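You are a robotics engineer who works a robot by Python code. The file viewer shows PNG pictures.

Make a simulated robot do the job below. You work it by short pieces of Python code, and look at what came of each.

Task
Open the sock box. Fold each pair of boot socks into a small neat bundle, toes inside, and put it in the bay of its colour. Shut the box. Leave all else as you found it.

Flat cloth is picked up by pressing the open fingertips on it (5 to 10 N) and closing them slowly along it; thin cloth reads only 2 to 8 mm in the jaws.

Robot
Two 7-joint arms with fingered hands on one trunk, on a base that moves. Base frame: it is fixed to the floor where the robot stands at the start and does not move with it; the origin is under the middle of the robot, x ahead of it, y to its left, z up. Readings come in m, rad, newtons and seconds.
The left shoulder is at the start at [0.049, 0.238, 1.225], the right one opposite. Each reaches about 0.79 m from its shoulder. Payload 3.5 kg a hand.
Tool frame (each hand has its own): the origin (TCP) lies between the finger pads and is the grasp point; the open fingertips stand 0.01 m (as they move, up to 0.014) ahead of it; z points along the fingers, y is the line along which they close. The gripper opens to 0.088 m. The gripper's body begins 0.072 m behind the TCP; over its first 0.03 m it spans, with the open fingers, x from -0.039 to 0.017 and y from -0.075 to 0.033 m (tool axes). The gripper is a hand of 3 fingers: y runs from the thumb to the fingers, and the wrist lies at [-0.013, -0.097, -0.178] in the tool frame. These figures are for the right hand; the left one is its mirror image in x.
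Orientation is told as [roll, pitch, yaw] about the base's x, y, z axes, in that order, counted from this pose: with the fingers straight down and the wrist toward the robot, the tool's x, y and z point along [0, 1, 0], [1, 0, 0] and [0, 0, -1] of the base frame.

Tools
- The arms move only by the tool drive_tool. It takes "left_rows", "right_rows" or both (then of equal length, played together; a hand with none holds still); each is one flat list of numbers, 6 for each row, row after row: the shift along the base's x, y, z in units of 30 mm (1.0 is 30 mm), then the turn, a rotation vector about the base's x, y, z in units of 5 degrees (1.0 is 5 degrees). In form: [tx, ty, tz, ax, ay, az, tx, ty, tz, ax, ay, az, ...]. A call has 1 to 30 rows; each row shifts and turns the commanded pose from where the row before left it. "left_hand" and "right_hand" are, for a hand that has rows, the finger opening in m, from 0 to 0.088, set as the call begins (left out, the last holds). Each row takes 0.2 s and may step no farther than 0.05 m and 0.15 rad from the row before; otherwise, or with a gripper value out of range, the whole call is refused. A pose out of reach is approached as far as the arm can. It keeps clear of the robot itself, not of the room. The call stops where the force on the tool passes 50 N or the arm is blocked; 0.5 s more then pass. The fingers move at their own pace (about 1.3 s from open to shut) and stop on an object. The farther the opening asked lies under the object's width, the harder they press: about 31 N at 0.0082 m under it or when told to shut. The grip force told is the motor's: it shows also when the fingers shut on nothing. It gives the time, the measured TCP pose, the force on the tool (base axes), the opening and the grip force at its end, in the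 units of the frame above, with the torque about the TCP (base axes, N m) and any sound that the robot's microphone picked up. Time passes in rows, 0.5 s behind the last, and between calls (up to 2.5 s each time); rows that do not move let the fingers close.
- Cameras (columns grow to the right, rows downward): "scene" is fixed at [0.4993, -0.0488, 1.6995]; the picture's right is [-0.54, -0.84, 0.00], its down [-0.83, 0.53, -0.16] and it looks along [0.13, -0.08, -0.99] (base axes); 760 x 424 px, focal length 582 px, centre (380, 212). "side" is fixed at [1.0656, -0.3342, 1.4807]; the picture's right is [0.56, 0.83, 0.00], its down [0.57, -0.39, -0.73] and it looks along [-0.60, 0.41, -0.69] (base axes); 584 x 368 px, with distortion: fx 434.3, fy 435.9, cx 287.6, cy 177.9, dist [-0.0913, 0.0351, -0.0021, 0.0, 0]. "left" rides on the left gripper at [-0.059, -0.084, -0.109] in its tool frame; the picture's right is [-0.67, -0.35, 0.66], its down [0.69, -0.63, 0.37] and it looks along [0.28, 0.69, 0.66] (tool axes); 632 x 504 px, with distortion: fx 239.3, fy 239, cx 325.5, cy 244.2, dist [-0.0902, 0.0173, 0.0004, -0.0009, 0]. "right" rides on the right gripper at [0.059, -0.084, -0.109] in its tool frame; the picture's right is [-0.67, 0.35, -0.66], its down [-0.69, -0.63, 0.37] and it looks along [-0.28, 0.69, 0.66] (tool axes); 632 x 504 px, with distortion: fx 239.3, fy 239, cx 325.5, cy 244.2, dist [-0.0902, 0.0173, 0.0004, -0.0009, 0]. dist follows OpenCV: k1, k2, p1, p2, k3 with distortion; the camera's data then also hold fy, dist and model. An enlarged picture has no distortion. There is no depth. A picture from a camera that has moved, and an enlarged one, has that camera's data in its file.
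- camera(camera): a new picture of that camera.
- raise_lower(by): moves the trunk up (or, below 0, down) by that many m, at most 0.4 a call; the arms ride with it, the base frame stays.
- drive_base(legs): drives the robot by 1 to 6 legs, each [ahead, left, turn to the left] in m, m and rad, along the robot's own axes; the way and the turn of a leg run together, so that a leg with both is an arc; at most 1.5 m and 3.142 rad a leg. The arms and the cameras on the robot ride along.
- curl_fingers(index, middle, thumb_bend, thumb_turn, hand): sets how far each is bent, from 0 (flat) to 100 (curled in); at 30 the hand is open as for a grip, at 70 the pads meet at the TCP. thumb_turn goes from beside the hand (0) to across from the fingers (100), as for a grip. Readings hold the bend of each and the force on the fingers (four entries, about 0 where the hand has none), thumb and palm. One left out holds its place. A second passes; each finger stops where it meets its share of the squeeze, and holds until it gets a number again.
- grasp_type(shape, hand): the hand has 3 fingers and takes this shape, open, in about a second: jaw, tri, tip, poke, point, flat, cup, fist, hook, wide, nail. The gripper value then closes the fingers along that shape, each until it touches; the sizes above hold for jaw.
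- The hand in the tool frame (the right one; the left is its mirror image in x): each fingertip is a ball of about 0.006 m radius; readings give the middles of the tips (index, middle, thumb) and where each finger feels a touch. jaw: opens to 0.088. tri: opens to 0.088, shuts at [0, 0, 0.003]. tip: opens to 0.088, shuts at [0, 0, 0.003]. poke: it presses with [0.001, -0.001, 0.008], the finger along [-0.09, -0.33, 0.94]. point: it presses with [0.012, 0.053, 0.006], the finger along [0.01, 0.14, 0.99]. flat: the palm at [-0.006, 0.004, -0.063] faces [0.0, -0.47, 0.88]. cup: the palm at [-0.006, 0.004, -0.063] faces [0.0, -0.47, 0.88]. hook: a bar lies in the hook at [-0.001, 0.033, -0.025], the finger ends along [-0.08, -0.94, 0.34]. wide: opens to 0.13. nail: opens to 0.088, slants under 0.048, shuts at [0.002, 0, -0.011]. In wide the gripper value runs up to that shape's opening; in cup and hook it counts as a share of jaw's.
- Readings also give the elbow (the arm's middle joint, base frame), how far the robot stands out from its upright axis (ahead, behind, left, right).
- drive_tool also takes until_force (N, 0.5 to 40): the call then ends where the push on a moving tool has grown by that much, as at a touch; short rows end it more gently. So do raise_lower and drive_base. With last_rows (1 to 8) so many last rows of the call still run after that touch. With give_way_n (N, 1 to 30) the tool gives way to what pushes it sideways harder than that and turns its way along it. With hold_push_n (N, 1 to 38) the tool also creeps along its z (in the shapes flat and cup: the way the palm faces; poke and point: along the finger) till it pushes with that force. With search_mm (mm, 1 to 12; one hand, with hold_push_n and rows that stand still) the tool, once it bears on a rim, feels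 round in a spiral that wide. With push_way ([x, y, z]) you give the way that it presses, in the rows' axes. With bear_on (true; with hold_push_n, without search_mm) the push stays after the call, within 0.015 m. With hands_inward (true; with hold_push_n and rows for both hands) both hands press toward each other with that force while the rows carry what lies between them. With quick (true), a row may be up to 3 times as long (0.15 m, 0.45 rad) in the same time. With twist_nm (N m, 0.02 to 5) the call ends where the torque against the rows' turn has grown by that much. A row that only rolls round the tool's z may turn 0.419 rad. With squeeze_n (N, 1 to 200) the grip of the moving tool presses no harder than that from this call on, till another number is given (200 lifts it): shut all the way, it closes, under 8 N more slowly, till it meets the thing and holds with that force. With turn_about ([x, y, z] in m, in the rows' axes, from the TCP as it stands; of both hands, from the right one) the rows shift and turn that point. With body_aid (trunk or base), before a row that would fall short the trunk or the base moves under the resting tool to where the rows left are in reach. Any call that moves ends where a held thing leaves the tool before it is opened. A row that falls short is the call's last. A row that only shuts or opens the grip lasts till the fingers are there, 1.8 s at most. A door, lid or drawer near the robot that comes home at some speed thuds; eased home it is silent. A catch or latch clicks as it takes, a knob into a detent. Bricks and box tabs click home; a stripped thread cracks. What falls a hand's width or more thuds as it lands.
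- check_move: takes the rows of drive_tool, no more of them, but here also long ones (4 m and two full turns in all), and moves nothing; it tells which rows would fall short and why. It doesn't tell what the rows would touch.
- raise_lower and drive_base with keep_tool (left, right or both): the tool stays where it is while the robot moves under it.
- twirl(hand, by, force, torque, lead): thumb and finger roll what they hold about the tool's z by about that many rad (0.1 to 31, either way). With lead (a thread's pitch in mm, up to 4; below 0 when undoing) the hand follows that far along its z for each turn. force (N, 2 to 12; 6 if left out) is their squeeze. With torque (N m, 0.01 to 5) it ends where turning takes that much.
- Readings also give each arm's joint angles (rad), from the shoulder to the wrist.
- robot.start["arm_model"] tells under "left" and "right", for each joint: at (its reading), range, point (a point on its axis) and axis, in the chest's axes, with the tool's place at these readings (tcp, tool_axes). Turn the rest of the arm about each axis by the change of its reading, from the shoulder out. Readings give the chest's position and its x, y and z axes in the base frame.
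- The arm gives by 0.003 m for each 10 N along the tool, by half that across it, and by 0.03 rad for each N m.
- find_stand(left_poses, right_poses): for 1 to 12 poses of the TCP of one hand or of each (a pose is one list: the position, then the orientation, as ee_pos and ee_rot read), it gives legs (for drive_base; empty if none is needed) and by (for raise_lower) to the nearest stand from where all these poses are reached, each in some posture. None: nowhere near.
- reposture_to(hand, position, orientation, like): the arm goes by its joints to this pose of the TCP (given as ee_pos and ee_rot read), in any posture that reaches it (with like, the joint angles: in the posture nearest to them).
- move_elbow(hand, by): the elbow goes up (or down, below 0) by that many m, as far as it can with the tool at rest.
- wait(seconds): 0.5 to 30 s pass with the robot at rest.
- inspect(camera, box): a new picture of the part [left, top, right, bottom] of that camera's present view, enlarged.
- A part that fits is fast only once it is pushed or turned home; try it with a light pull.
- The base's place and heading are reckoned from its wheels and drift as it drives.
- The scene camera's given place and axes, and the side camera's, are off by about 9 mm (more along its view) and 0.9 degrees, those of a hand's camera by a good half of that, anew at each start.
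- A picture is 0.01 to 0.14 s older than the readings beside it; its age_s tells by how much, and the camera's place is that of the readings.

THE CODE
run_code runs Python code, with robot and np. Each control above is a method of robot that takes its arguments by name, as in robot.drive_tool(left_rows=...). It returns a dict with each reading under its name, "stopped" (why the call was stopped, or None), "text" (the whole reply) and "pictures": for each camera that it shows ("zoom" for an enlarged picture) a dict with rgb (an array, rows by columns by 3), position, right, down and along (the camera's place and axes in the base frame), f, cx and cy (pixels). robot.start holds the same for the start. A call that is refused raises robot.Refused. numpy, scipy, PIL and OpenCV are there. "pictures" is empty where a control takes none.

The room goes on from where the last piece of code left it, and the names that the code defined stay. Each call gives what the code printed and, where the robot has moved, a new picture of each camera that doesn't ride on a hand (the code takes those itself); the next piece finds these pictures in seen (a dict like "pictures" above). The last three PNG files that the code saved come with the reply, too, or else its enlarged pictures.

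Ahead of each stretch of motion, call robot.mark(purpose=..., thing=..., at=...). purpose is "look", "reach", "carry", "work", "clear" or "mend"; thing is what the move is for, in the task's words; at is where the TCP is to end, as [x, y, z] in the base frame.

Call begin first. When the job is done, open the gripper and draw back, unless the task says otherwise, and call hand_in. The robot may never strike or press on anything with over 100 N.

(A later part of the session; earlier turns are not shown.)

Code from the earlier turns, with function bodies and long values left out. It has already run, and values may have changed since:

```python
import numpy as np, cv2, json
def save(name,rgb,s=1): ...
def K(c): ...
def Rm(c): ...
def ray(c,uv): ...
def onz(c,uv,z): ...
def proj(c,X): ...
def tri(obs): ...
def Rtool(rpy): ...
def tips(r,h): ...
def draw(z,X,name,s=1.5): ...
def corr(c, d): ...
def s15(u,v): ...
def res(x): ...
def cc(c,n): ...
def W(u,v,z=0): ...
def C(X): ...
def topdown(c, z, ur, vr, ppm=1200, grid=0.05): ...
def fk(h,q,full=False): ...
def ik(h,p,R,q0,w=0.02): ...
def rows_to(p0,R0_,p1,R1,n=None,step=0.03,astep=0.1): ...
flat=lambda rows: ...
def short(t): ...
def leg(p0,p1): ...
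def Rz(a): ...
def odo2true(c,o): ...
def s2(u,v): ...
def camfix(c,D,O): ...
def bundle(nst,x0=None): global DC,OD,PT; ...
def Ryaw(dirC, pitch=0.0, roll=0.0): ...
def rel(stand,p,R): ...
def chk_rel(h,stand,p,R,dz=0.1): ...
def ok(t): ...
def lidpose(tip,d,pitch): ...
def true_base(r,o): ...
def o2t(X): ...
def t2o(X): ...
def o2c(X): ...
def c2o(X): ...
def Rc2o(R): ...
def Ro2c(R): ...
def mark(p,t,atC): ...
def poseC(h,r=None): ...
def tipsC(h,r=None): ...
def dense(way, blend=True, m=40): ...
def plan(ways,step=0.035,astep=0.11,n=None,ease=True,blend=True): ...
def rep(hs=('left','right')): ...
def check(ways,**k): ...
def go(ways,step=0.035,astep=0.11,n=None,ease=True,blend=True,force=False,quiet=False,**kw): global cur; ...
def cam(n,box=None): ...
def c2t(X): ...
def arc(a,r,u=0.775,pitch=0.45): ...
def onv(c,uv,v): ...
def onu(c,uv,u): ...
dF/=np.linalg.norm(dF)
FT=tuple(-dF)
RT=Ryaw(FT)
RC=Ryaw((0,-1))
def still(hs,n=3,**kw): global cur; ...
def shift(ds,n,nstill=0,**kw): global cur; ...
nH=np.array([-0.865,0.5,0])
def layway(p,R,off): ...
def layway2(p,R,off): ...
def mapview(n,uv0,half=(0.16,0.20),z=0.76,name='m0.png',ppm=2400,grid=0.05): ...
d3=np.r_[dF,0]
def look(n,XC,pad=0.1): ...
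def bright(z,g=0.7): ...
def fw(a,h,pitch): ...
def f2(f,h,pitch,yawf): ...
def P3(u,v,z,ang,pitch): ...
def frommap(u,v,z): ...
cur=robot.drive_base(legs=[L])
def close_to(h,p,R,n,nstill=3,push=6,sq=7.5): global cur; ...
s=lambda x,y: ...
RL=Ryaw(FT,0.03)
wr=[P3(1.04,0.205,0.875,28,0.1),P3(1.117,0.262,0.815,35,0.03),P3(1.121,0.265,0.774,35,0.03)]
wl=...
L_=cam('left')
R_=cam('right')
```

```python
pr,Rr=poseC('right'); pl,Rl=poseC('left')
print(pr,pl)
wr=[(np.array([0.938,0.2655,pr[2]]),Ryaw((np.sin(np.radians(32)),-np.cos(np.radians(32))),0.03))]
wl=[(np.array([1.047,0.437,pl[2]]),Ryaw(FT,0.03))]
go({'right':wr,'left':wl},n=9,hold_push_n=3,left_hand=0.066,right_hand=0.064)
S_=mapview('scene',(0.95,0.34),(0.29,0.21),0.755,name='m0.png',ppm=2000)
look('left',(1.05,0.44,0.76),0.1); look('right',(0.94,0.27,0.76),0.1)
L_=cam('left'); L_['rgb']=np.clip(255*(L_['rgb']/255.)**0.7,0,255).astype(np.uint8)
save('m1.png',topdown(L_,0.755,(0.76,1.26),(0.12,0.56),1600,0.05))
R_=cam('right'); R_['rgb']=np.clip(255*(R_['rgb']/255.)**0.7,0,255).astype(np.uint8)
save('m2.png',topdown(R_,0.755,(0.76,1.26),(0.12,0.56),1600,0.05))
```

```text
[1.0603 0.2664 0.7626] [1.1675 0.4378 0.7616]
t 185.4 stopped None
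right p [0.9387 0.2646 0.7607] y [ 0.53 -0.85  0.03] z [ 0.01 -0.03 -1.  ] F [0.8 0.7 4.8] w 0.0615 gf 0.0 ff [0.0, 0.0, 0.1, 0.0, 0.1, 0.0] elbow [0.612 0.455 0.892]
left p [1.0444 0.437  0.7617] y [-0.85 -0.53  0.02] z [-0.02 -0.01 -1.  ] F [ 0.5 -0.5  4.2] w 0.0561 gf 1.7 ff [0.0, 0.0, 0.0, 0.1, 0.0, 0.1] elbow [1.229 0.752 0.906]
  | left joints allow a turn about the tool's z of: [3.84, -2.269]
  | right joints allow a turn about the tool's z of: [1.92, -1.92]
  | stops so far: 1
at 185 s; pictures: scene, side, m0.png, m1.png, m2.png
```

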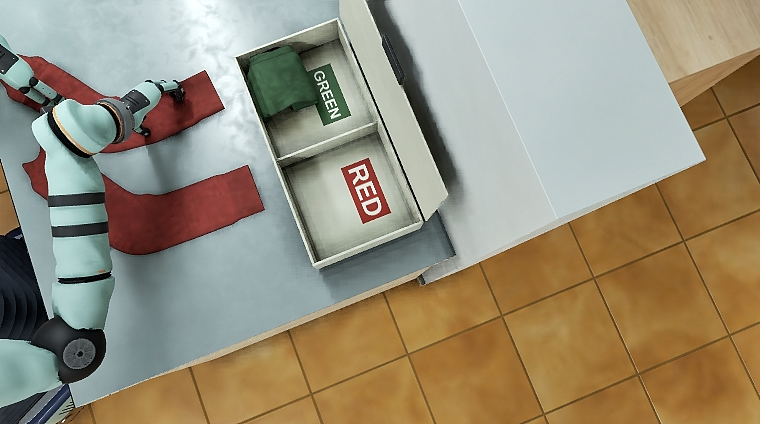

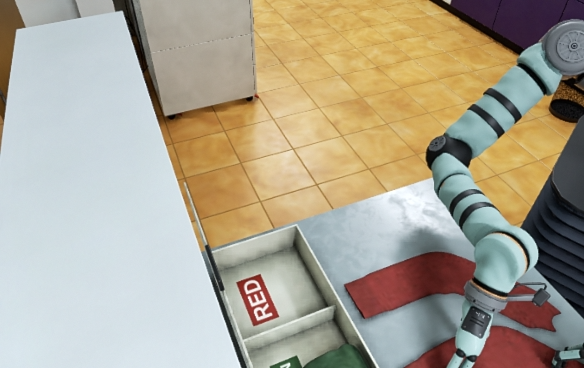

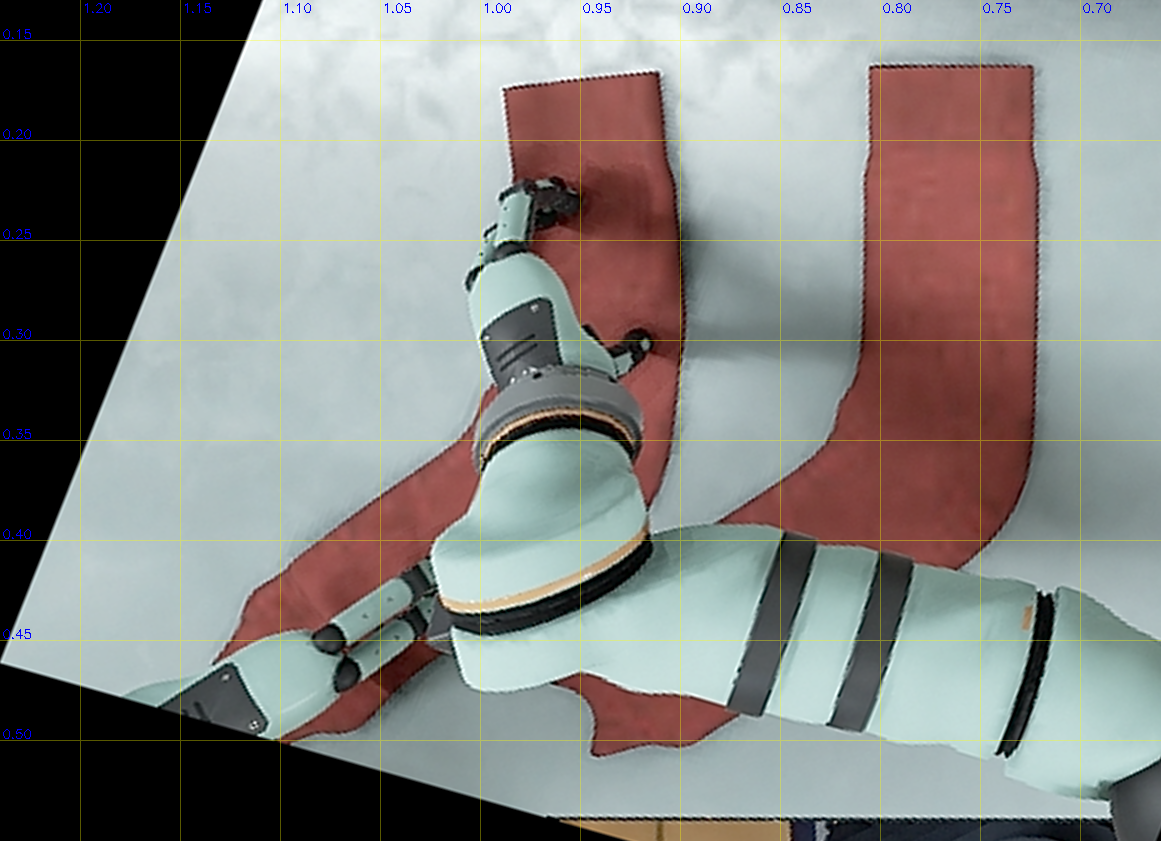

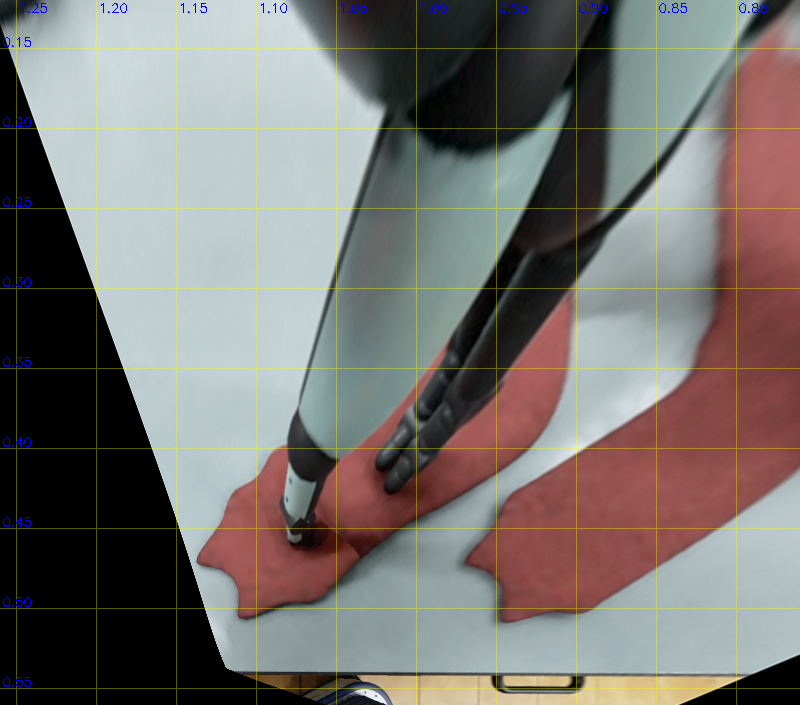

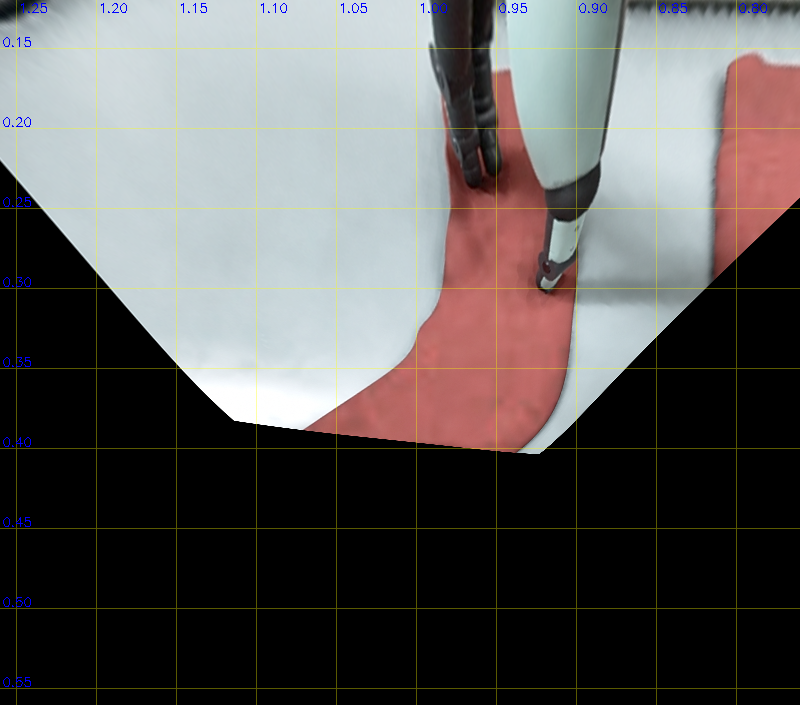

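```python
a=look('left',(1.05,0.44,0.76),0.08); b=look('side',(1.03,0.42,0.76),0.12)
save('z1.png',bright(a) if not isinstance(bright(a),dict) else bright(a)['rgb'],1.5); save('z2.png',b['rgb'],1.5)
```

```text
at 185 s; pictures: z1.png, z2.png
```

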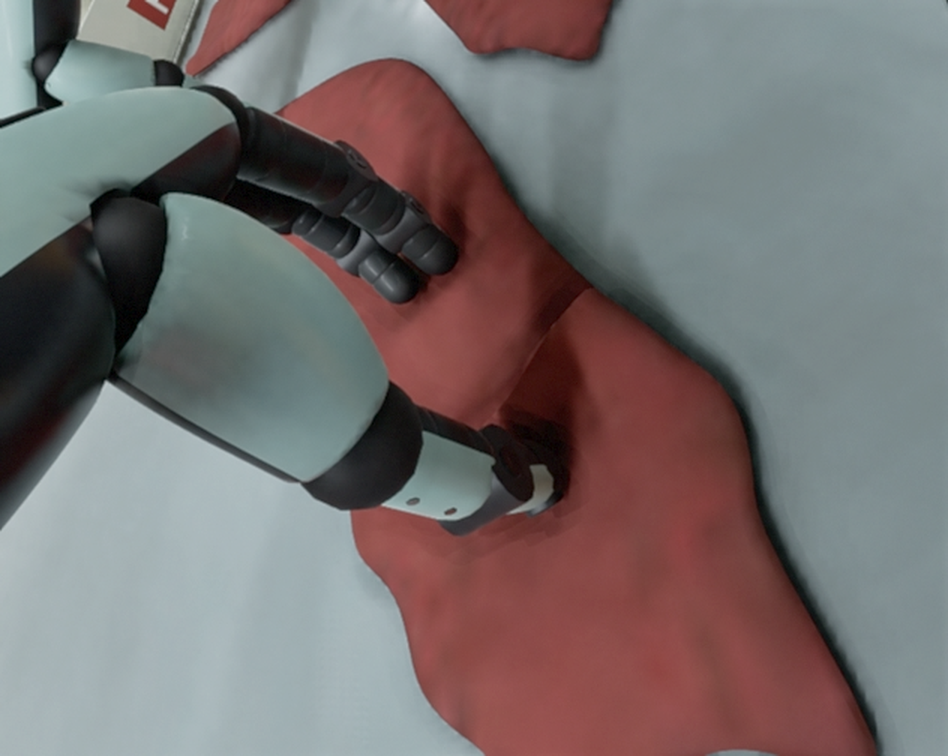

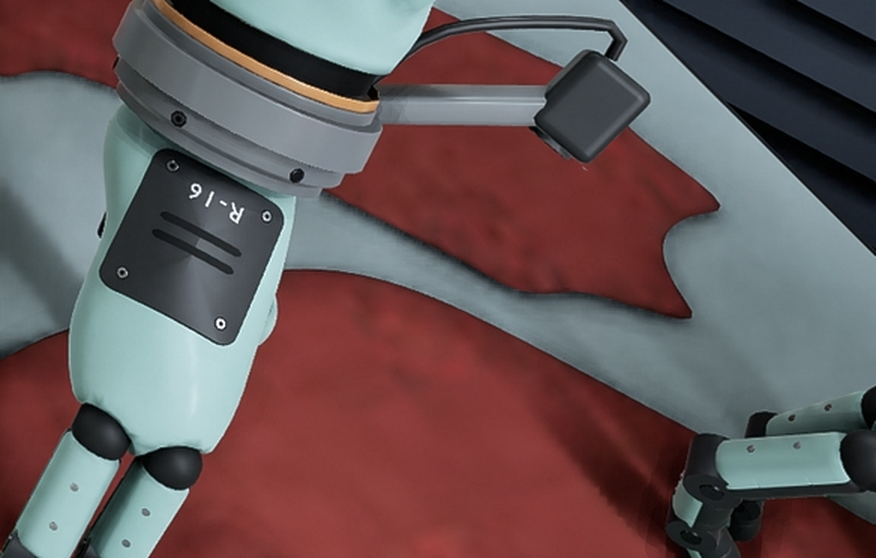

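```python
pl,Rl=poseC('left')
go({'left':[(pl+np.array([0.003,0.002,0]),Ryaw(FT,-0.015))]},n=4,hold_push_n=4,left_hand=0.088)
a=look('left',(1.05,0.44,0.76),0.08); save('z1.png',bright(a) if not isinstance(bright(a),dict) else bright(a)['rgb'],1.5)
print(tipsC('left'))
L_=cam('left'); L_['rgb']=np.clip(255*(L_['rgb']/255.)**0.7,0,255).astype(np.uint8)
save('m1.png',topdown(L_,0.755,(0.76,1.26),(0.12,0.56),1600,0.05))
print(RT,RC,nH,dF,d3)
```

```text
t 186.7 stopped None
left p [1.0489 0.4389 0.7604] y [-0.85 -0.53 -0.  ] z [ 0.  0. -1.] F [0.1 0.2 0.7] w 0.0878 gf 0.0 ff [0.0, 0.1, 0.0, 0.0, 0.0, 0.0] elbow [1.23  0.75  0.909]
  | left joints allow a turn about the tool's z of: [3.84, -2.269]
  | stops so far: 1
[[1.005  0.4173 0.7582]
 [1.0081 0.4032 0.7569]
 [1.092  0.4657 0.7595]]
[[ 0.5269 -0.8499  0.    ]
 [-0.8499 -0.5269  0.    ]
 [ 0.      0.     -1.    ]] [[ 1.  0.  0.]
 [ 0. -1.  0.]
 [ 0.  0. -1.]] [-0.865  0.5    0.   ] [0.8499 0.5269] [0.8499 0.5269 0.    ]
at 187 s; pictures: scene, side, z1.png, m1.png
```

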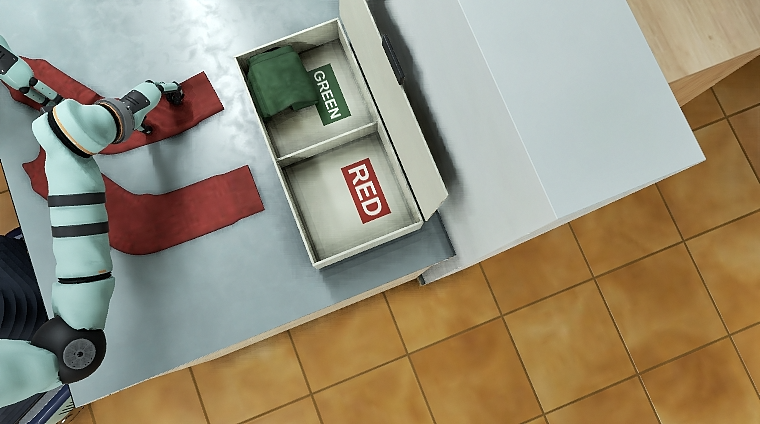

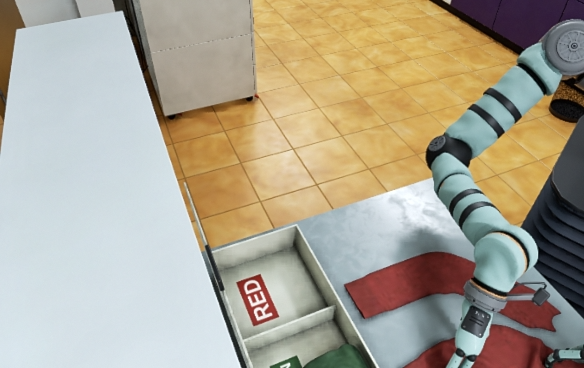

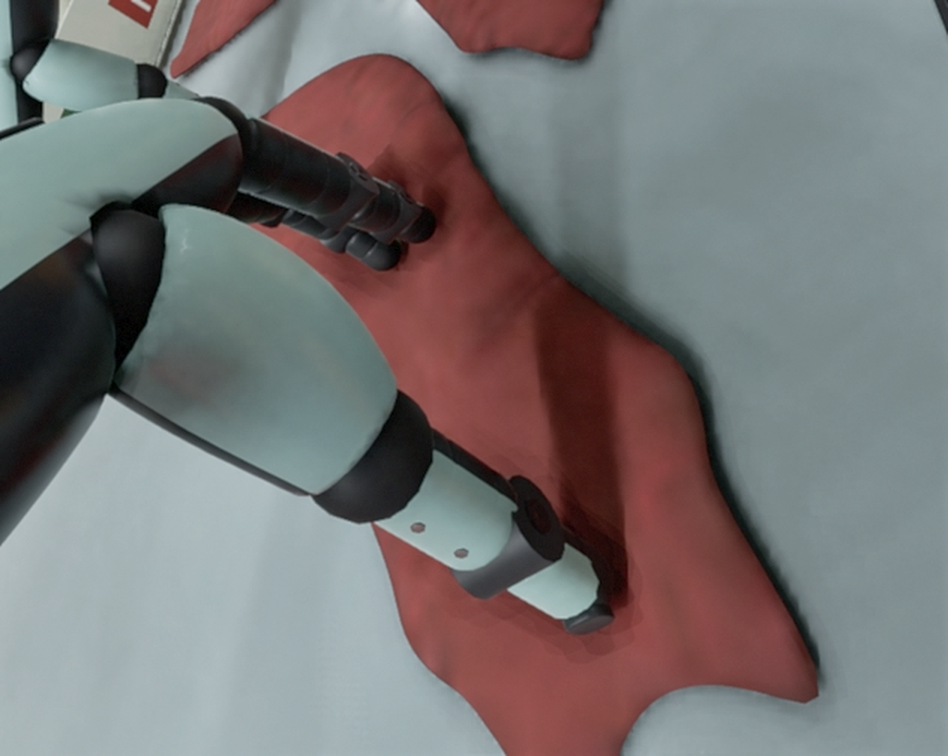

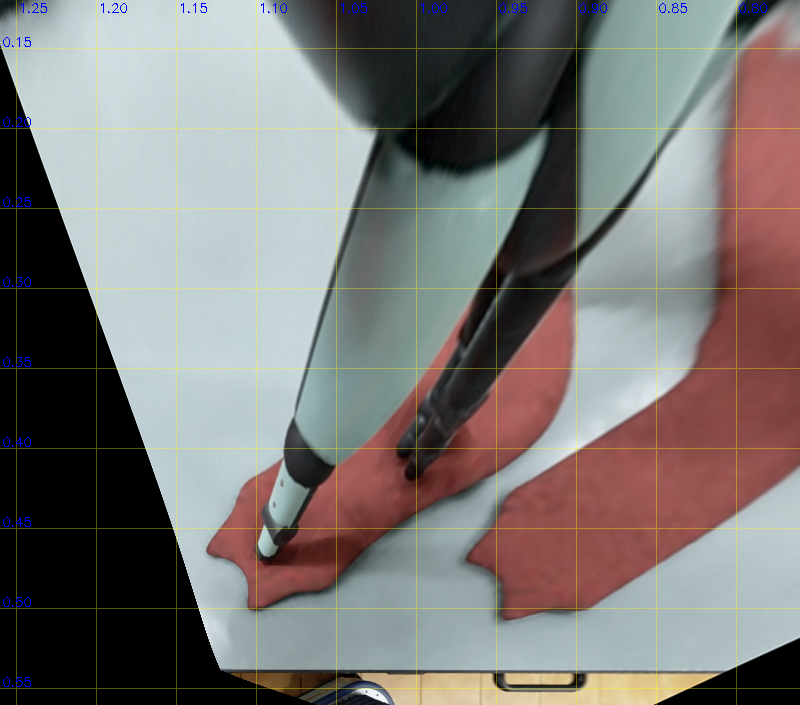

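```python
mark('reach','near red sock (cuff and toe)',(0.764,0.198,0.762))
shift({'right':(-0.003,-0.002,0.035),'left':(0,0,0.035)},2)
RC3=Ryaw((0,-1),0.03); RT3=Ryaw(FT,0.03)
toeR1=np.array([0.955,0.4885,0])-0.046*d3
wr=[P3(0.87,0.235,0.825,20,0.03),P3(0.775,0.2,0.805,2,0.03),(np.array([0.764,0.198,0.775]),RC3)]
wl=[(np.array([0.99,0.45,0.822]),RT3),(toeR1+np.array([0.005,0,0.805]),RT3),(toeR1+np.array([0,0,0.775]),RT3)]
go({'right':wr,'left':wl},step=0.03,left_hand=0.042,right_hand=0.042)
print(tipsC('right'),tipsC('left'))
S_=mapview('scene',(0.93,0.34),(0.26,0.21),0.755,name='m0.png',ppm=2200)
look('left',(0.917,0.465,0.76),0.08); look('right',(0.764,0.2,0.76),0.08)
L_=cam('left'); L_['rgb']=np.clip(255*(L_['rgb']/255.)**0.7,0,255).astype(np.uint8)
save('m1.png',topdown(L_,0.755,(0.70,1.20),(0.12,0.56),1600,0.05))
a=look('side',(0.95,0.35,0.76),0.2); save('z2.png',a['rgb'],1.6)
```

```text
t 188.2 stopped None
right p [0.9367 0.2627 0.794 ] y [ 0.53 -0.85  0.03] z [ 0.01 -0.03 -1.  ] F [-0.7  0.1 -0.2] w 0.0631 gf 0.1 ff [0.0, 0.0, 0.0, 0.0, 0.0, 0.0] elbow [0.611 0.446 0.904]
left p [1.0494 0.4377 0.7955] y [-0.85 -0.53 -0.  ] z [ 0.  0. -1.] F [0.2 0.1 0.4] w 0.0829 gf 0.1 ff [0.0, 0.1, 0.0, 0.0, 0.1, 0.0] elbow [1.241 0.743 0.927]
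  | left joints allow a turn about the tool's z of: [4.014, -2.443]
  | right joints allow a turn about the tool's z of: [1.92, -1.92]
  | stops so far: 1
t 191.1 stopped None
right p [0.7637 0.1977 0.7748] y [ 0.   -1.    0.03] z [ 0.   -0.03 -1.  ] F [ 1.  -0.5  0.1] w 0.0411 gf 0.1 ff [0.0, 0.0, 0.0, 0.0, 0.1, 0.0] elbow [0.524 0.471 0.899]
left p [0.9164 0.4644 0.7747] y [-0.85 -0.53  0.03] z [-0.02 -0.01 -1.  ] F [-0.4 -0.6 -0.2] w 0.0413 gf 0.0 ff [0.0, 0.1, 0.0, 0.0, 0.1, 0.0] elbow [1.186 0.725 0.894]
  | left joints allow a turn about the tool's z of: [4.189, -1.745]
  | right joints allow a turn about the tool's z of: [1.745, -2.443]
  | stops so far: 1
[[0.7689 0.1716 0.7725]
 [0.7551 0.1696 0.7723]
 [0.7634 0.2247 0.7717]] [[0.8907 0.4548 0.7719]
 [0.8983 0.4425 0.7723]
 [0.9385 0.4788 0.771 ]]
at 191 s; pictures: scene, side, m0.png, m1.png, z2.png
```

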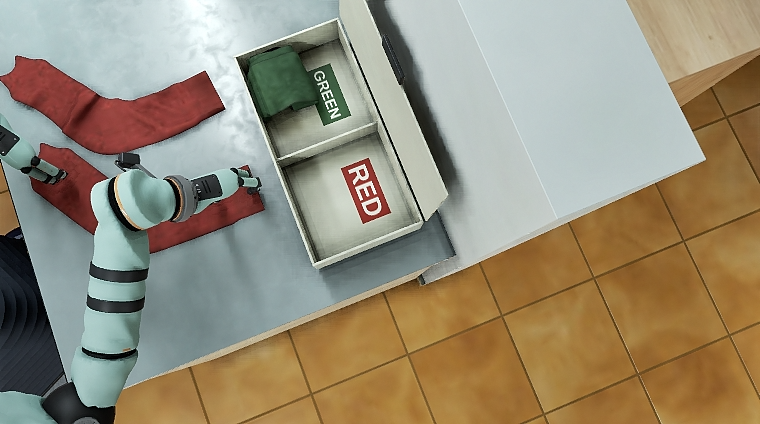

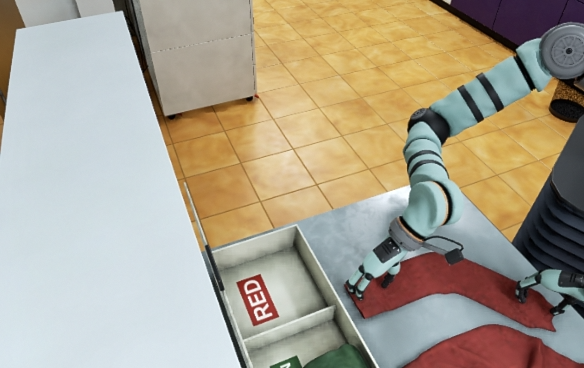

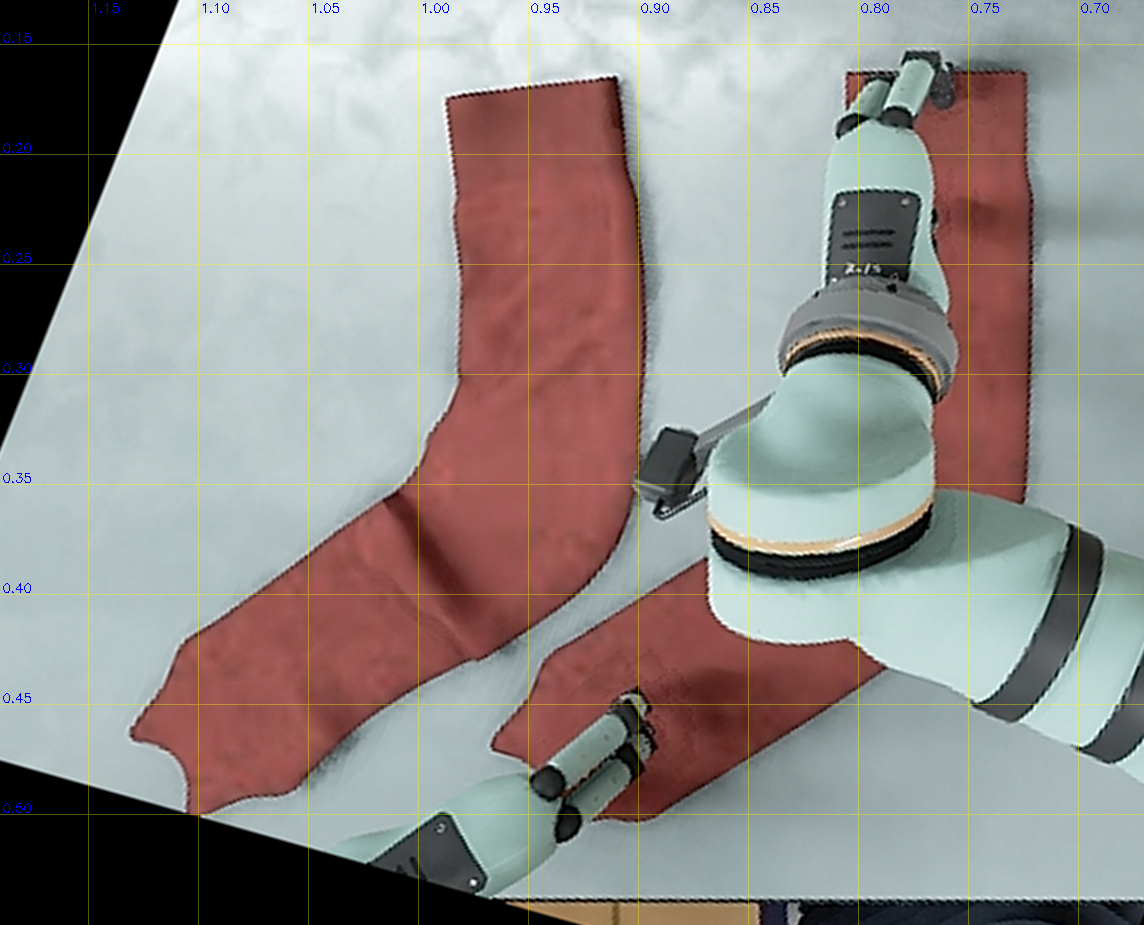

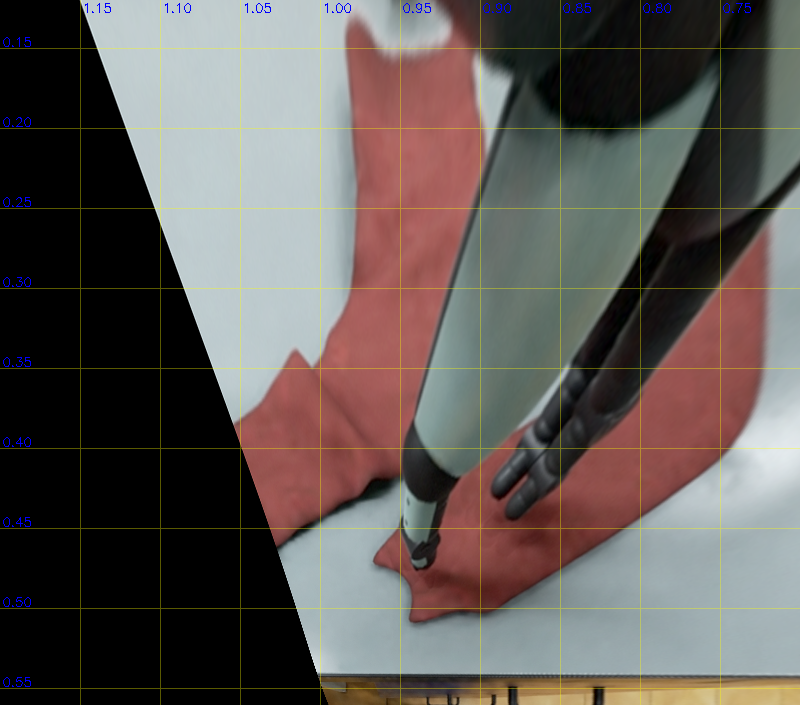

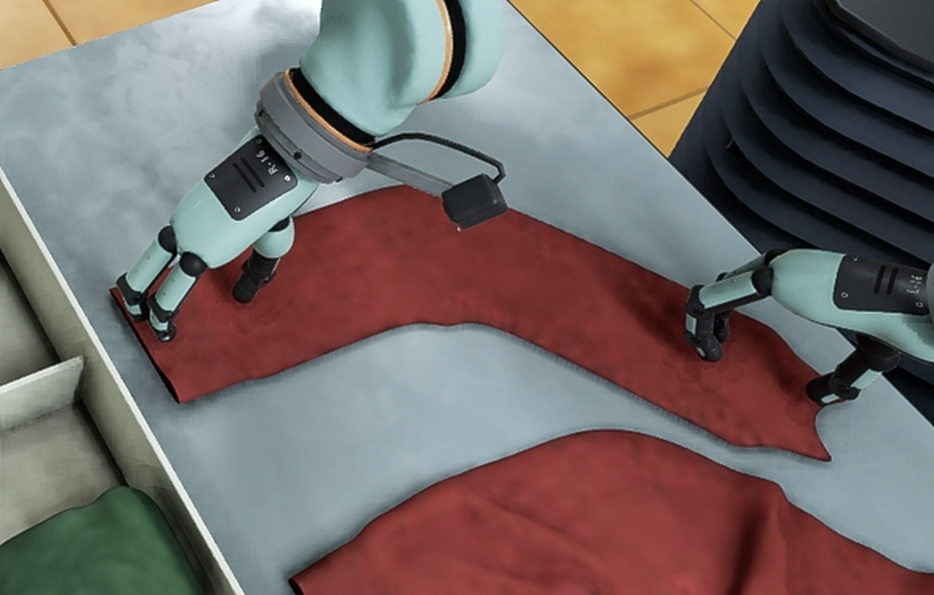

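```python
pr,_=poseC('right'); pl,_=poseC('left')
tr=np.array([0.764,0.204,0.7605]); tl=np.array([0.955,0.4885,0.7605])-0.048*d3
shift({'right':tr-pr,'left':tl-pl},3,until_force=3,left_hand=0.037,right_hand=0.037)
still(['right','left'],2,hold_push_n=6)
print(tipsC('right'),tipsC('left'))
pr0,_=poseC('right'); pl0,_=poseC('left'); tips0=(tipsC('right'),tipsC('left'))
shift({'right':(0,0.014,0),'left':tuple(-0.014*d3)},5,nstill=3,hold_push_n=6,squeeze_n=7.5,left_hand=0,right_hand=0)
print(tipsC('right'),tipsC('left'))
look('left',poseC('left')[0],0.07); look('right',poseC('right')[0],0.07)
```

```text
t 192.5 stopped stopped in row 3 (right hand): the force on the tool changed by as much as was asked; the commanded pose now lies on the row's line, as far along as the tool got
right p [0.7636 0.2036 0.7625] y [ 0.   -1.    0.03] z [-0.   -0.03 -1.  ] F [-0.3 -0.9  1.5] w 0.0361 gf 0.2 ff [0.1, 0.1, 0.1, 0.0, 0.0, 0.0] elbow [0.523 0.477 0.894]
left p [0.9132 0.464  0.762 ] y [-0.85 -0.53  0.03] z [-0.02 -0.01 -1.  ] F [-0.5 -1.2  0.9] w 0.0369 gf 0.1 ff [0.0, 0.1, 0.0, 0.0, 0.1, 0.1] elbow [1.186 0.726 0.889]
  | left joints allow a turn about the tool's z of: [4.189, -1.571]
  | right joints allow a turn about the tool's z of: [1.745, -2.443]
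  | stops so far: 1
  | stopped in row 3 (right hand): the force on the tool changed by as much as was asked; the commanded pose now lies on the row's line, as far along as the tool got
t 193.4 stopped None
right p [0.7636 0.2037 0.7621] y [ 0.   -1.    0.03] z [-0.   -0.03 -1.  ] F [-0.4  0.1  3.2] w 0.0372 gf 0.1 ff [0.0, 0.1, 0.0, 0.0, 0.0, 0.0] elbow [0.523 0.475 0.892]
left p [0.9131 0.464  0.7616] y [-0.85 -0.53  0.03] z [-0.02 -0.01 -1.  ] F [ 0.6 -0.2  4.1] w 0.0366 gf 0.1 ff [0.0, 0.0, 0.0, 0.0, 0.0, 0.1] elbow [1.186 0.726 0.889]
  | left joints allow a turn about the tool's z of: [4.189, -1.571]
  | right joints allow a turn about the tool's z of: [1.745, -2.443]
  | stops so far: 1
[[0.7682 0.1783 0.7603]
 [0.7545 0.179  0.7597]
 [0.7631 0.229  0.7595]] [[0.8901 0.4551 0.7596]
 [0.8956 0.4428 0.7587]
 [0.9341 0.4774 0.7581]]
t 195.5 stopped None
right p [0.7648 0.2171 0.763 ] y [-0.   -1.    0.03] z [ 0.   -0.03 -1.  ] F [-1.1  1.1  7.9] w 0.0 gf 7.6 ff [0.1, 0.0, 0.1, 0.0, 0.0, 0.1] elbow [0.521 0.483 0.888]
left p [0.9034 0.4557 0.7627] y [-0.85 -0.53  0.03] z [-0.02 -0.01 -1.  ] F [0.2 0.9 5.9] w 0.0 gf 7.7 ff [0.0, 0.0, 0.0, 0.0, 0.0, 0.0] elbow [1.174 0.716 0.889]
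  | left joints allow a turn about the tool's z of: [4.189, -1.571]
  | right joints allow a turn about the tool's z of: [1.92, -2.793]
  | stops so far: 1
[[0.7701 0.2151 0.7597]
 [0.7555 0.2162 0.7589]
 [0.7648 0.2278 0.7601]] [[0.8982 0.4595 0.7592]
 [0.9064 0.4465 0.7592]
 [0.9101 0.4601 0.7587]]
at 196 s; pictures: scene, side, 765_zoom.png, 767_zoom.png
```

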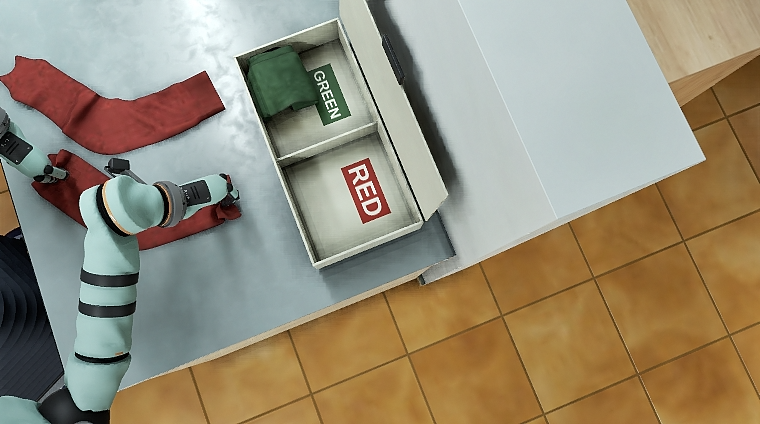

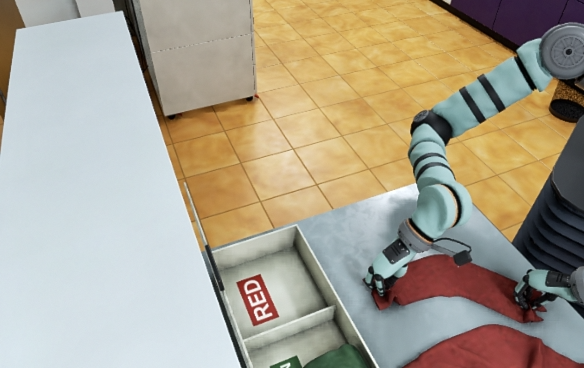

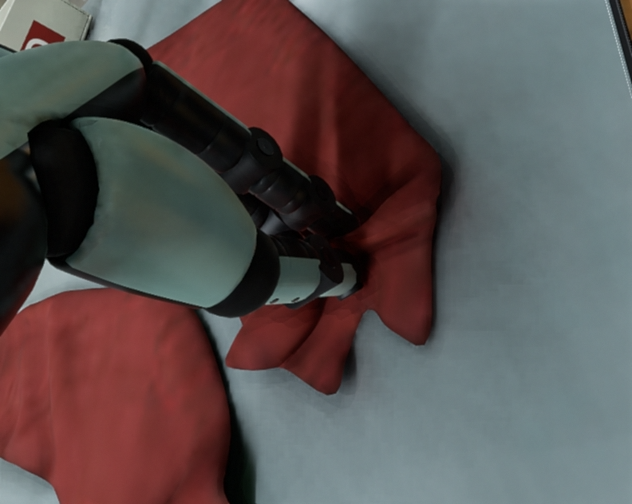

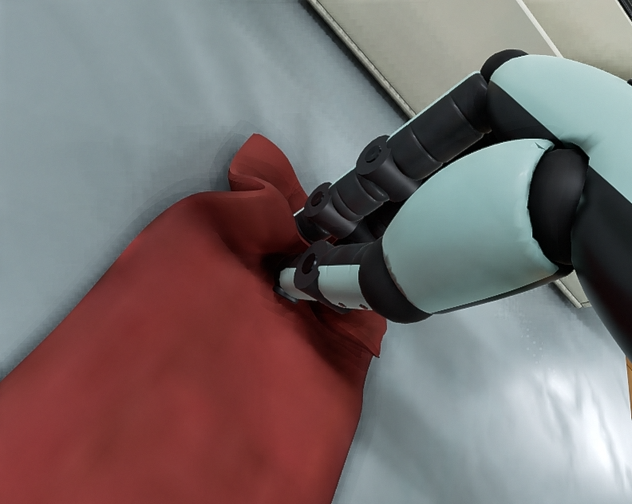

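```python
pr1,Rr1=poseC('right'); pl1,Rl1=poseC('left')
landR=pr1+np.array([0.178,-0.002,0]); landL=pl1+np.array([0.163,-0.007,0])
mark('carry','near red sock onto its mate',(landR[0],landR[1],0.768))
up=lambda p,h,du=0:p+np.array([du,0,h])
go({'right':[(up(pr1,0.05),RC3),(up(pr1,0.11,0.012),RC3)],'left':[(up(pl1,0.05),RT3),(up(pl1,0.11,0.012),RT3)]},step=0.022,squeeze_n=20,left_hand=0,right_hand=0)
a=look('side',(0.85,0.35,0.82),0.22); b=look('left',(0.83,0.35,0.81),0.15); c=look('right',(0.83,0.33,0.81),0.15)
```

```text
t 197.7 stopped None
right p [0.7754 0.2174 0.8699] y [ 0.01 -1.    0.03] z [ 0.   -0.03 -1.  ] F [-0.5  0.2  0.3] w 0.0 gf 19.3 ff [0.0, 0.0, 0.0, 0.0, 0.0, 0.0] elbow [0.541 0.451 0.914]
left p [0.9129 0.4563 0.8698] y [-0.85 -0.53  0.03] z [-0.02 -0.01 -1.  ] F [-1.  -0.5  0.1] w 0.0 gf 20.4 ff [0.0, 0.1, 0.0, 0.0, 0.0, 0.1] elbow [1.202 0.685 0.948]
  | left joints allow a turn about the tool's z of: [1.745, -1.745]
  | right joints allow a turn about the tool's z of: [1.92, -2.793]
  | stops so far: 1
at 198 s; pictures: scene, side, 772_zoom.png, 774_zoom.png, 776_zoom.png
```

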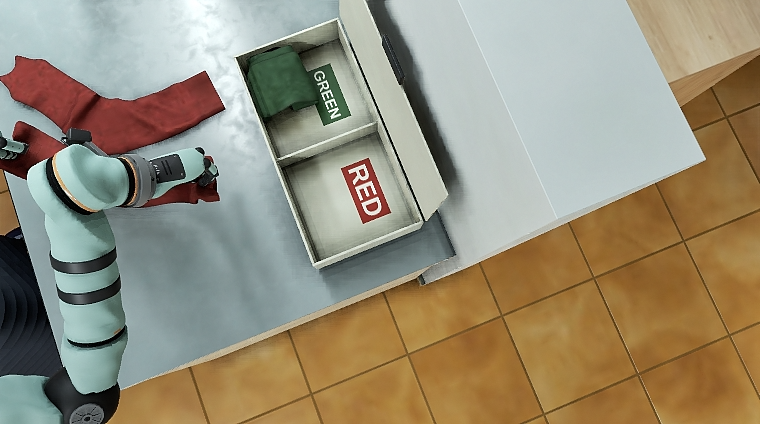

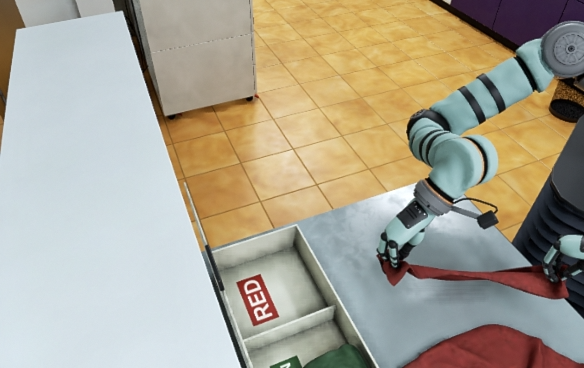

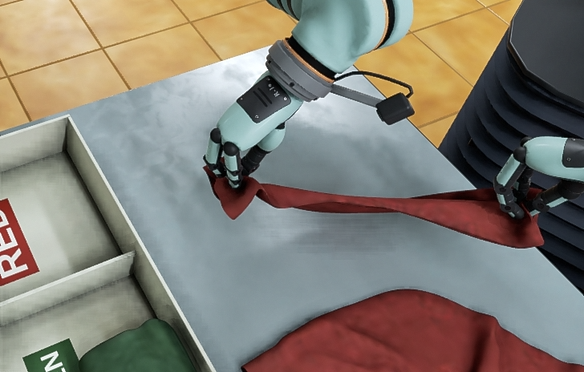

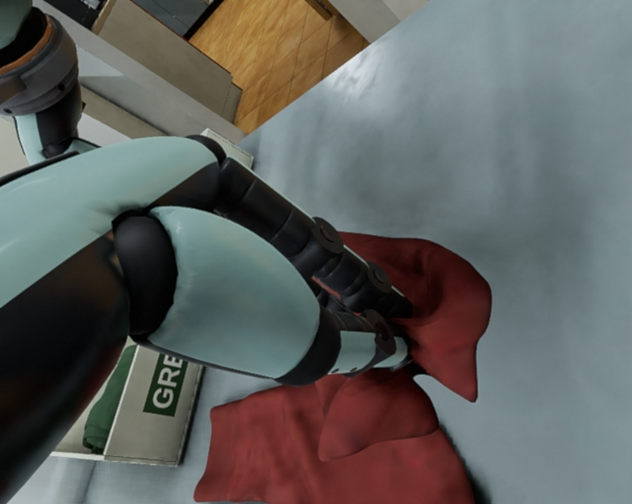

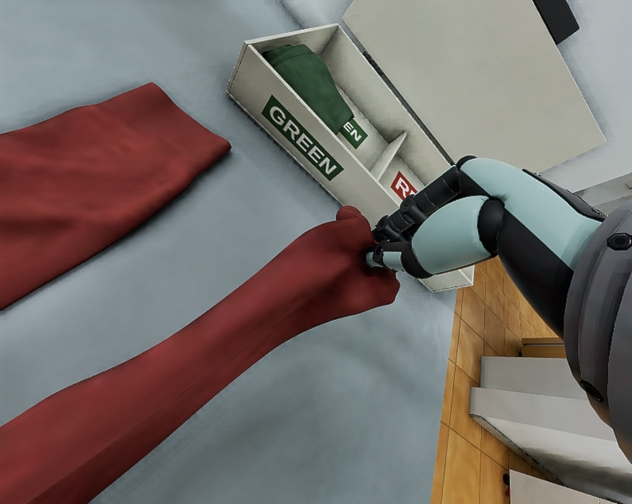

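```python
RC4=Ryaw((np.sin(np.radians(3)),-np.cos(np.radians(3))),0.03)
def both(off,h): 
    d=nH*off+np.array([0,0,h]); return (landR+d,RC4),(landL+d,RT3)
W_=[both(0.07,0.11),both(0.036,0.10),both(0.036,0.083),both(0.040,0.066)]
go({'right':[w[0] for w in W_],'left':[w[1] for w in W_]},step=0.022)
a=look('side',(0.97,0.35,0.79),0.2); b=look('right',(0.95,0.33,0.79),0.13)
S_=mapview('scene',(0.99,0.34),(0.2,0.21),0.757,name='m0.png',ppm=2200)
save('z1.png',a['rgb'],1.5); save('z2.png',b['rgb'],1.5)
```

```text
t 201.3 stopped None
right p [0.9073 0.2348 0.8289] y [ 0.05 -1.    0.03] z [-0.   -0.03 -1.  ] F [0.7 0.7 1.2] w 0.0 gf 19.9 ff [0.1, 0.1, 0.0, 0.1, 0.1, 0.0] elbow [0.635 0.44  0.914]
left p [1.0313 0.4677 0.8273] y [-0.85 -0.52  0.03] z [-0.03 -0.02 -1.  ] F [-0.6 -0.  -0.6] w 0.0 gf 20.2 ff [0.0, 0.1, 0.0, 0.0, 0.1, 0.0] elbow [1.252 0.76  0.93 ]
  | left joints allow a turn about the tool's z of: [4.189, -1.745]
  | right joints allow a turn about the tool's z of: [1.396, -2.443]
  | stops so far: 1
at 201 s; pictures: scene, side, m0.png, z1.png, z2.png
```

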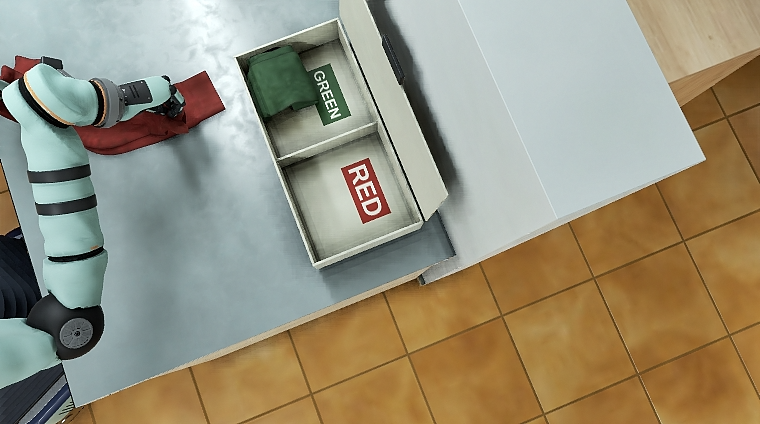

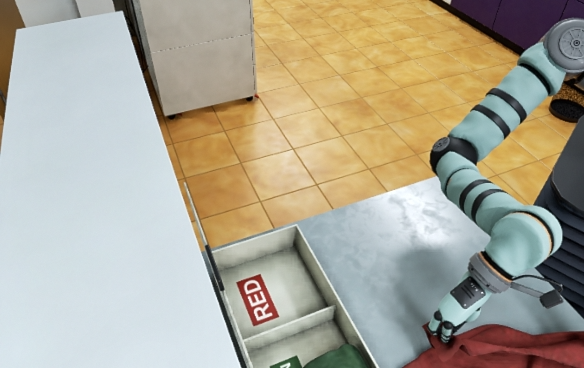

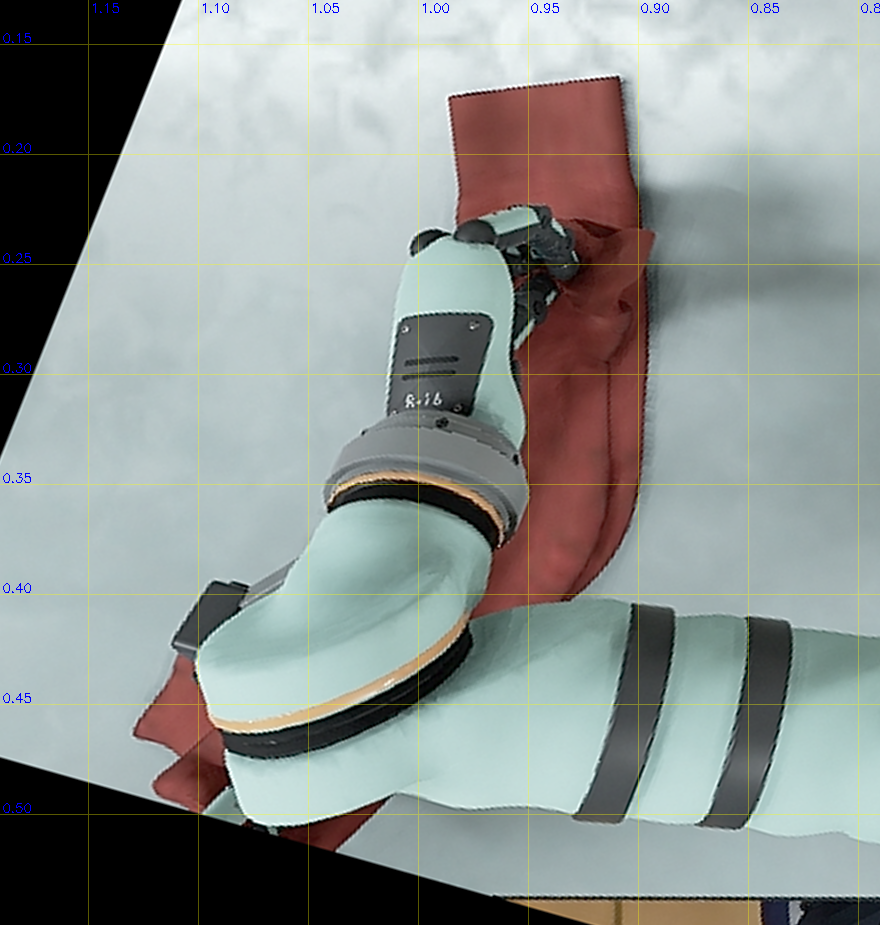

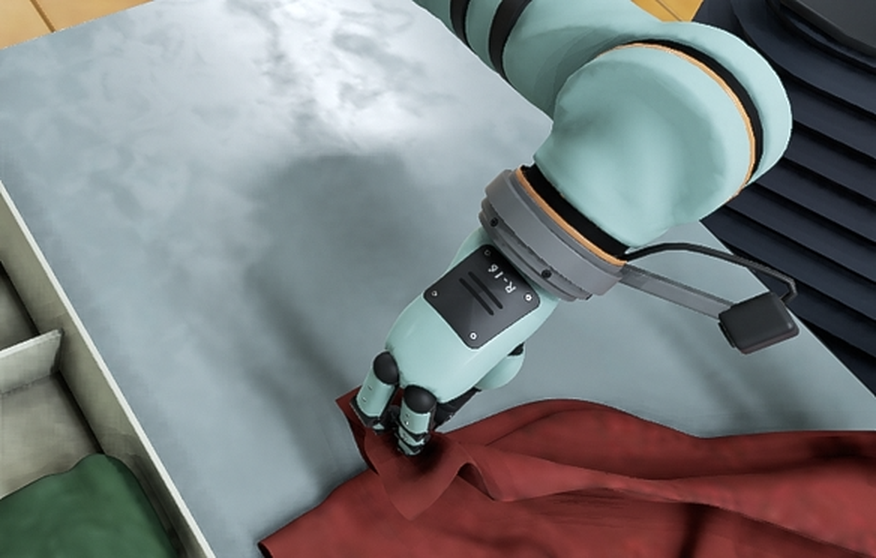

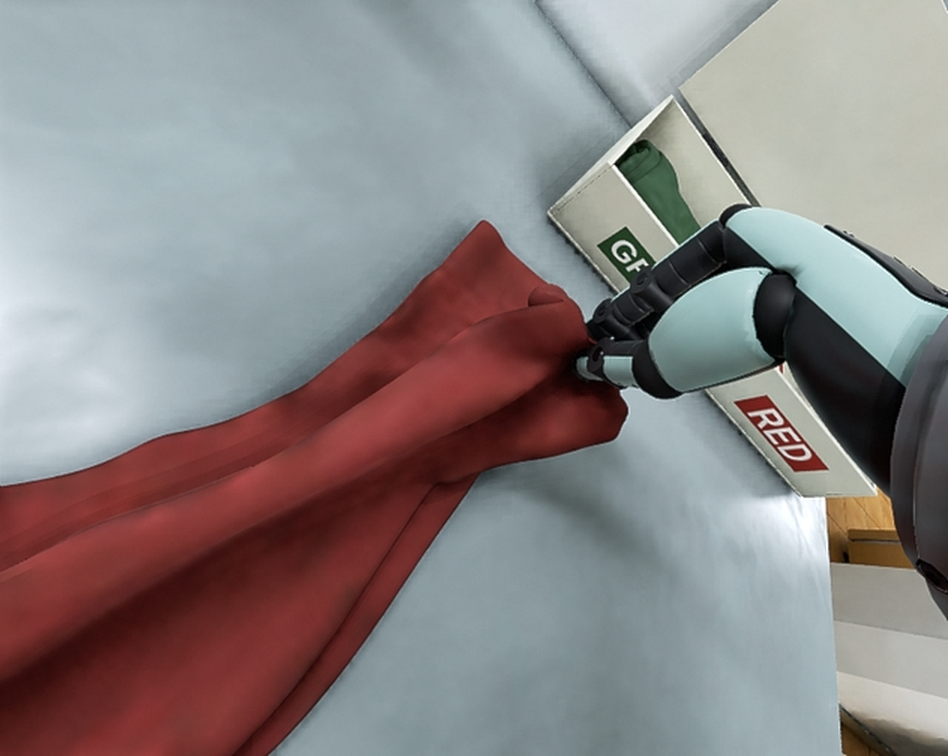

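```python
W_=[both(0.026,0.046),both(0.010,0.026),both(0.0,0.010)]
go({'right':[w[0] for w in W_],'left':[w[1] for w in W_]},step=0.014)
a=look('left',poseC('left')[0]+np.array([-0.02,-0.01,-0.01]),0.09); b=look('right',(0.95,0.25,0.77),0.1)
S_=mapview('scene',(0.99,0.34),(0.2,0.21),0.757,name='m0.png',ppm=2200)
save('z1.png',a['rgb'],1.5); save('z2.png',b['rgb'],1.5)
```

```text
t 203.0 stopped None
right p [0.9426 0.2155 0.7718] y [ 0.05 -1.    0.03] z [-0.   -0.03 -1.  ] F [ 0.4 -0.2 -0.9] w 0.0 gf 20.1 ff [0.0, 0.1, 0.0, 0.1, 0.0, 0.0] elbow [0.664 0.44  0.92 ]
left p [1.0691 0.4496 0.7742] y [-0.85 -0.53  0.03] z [-0.03 -0.02 -1.  ] F [0.6 0.  0.2] w 0.0 gf 19.7 ff [0.0, 0.0, 0.1, 0.1, 0.0, 0.1] elbow [1.244 0.769 0.911]
  | left joints allow a turn about the tool's z of: [3.84, -2.443]
  | right joints allow a turn about the tool's z of: [1.047, -1.92]
  | stops so far: 1
at 203 s; pictures: scene, side, m0.png, z1.png, z2.png
```

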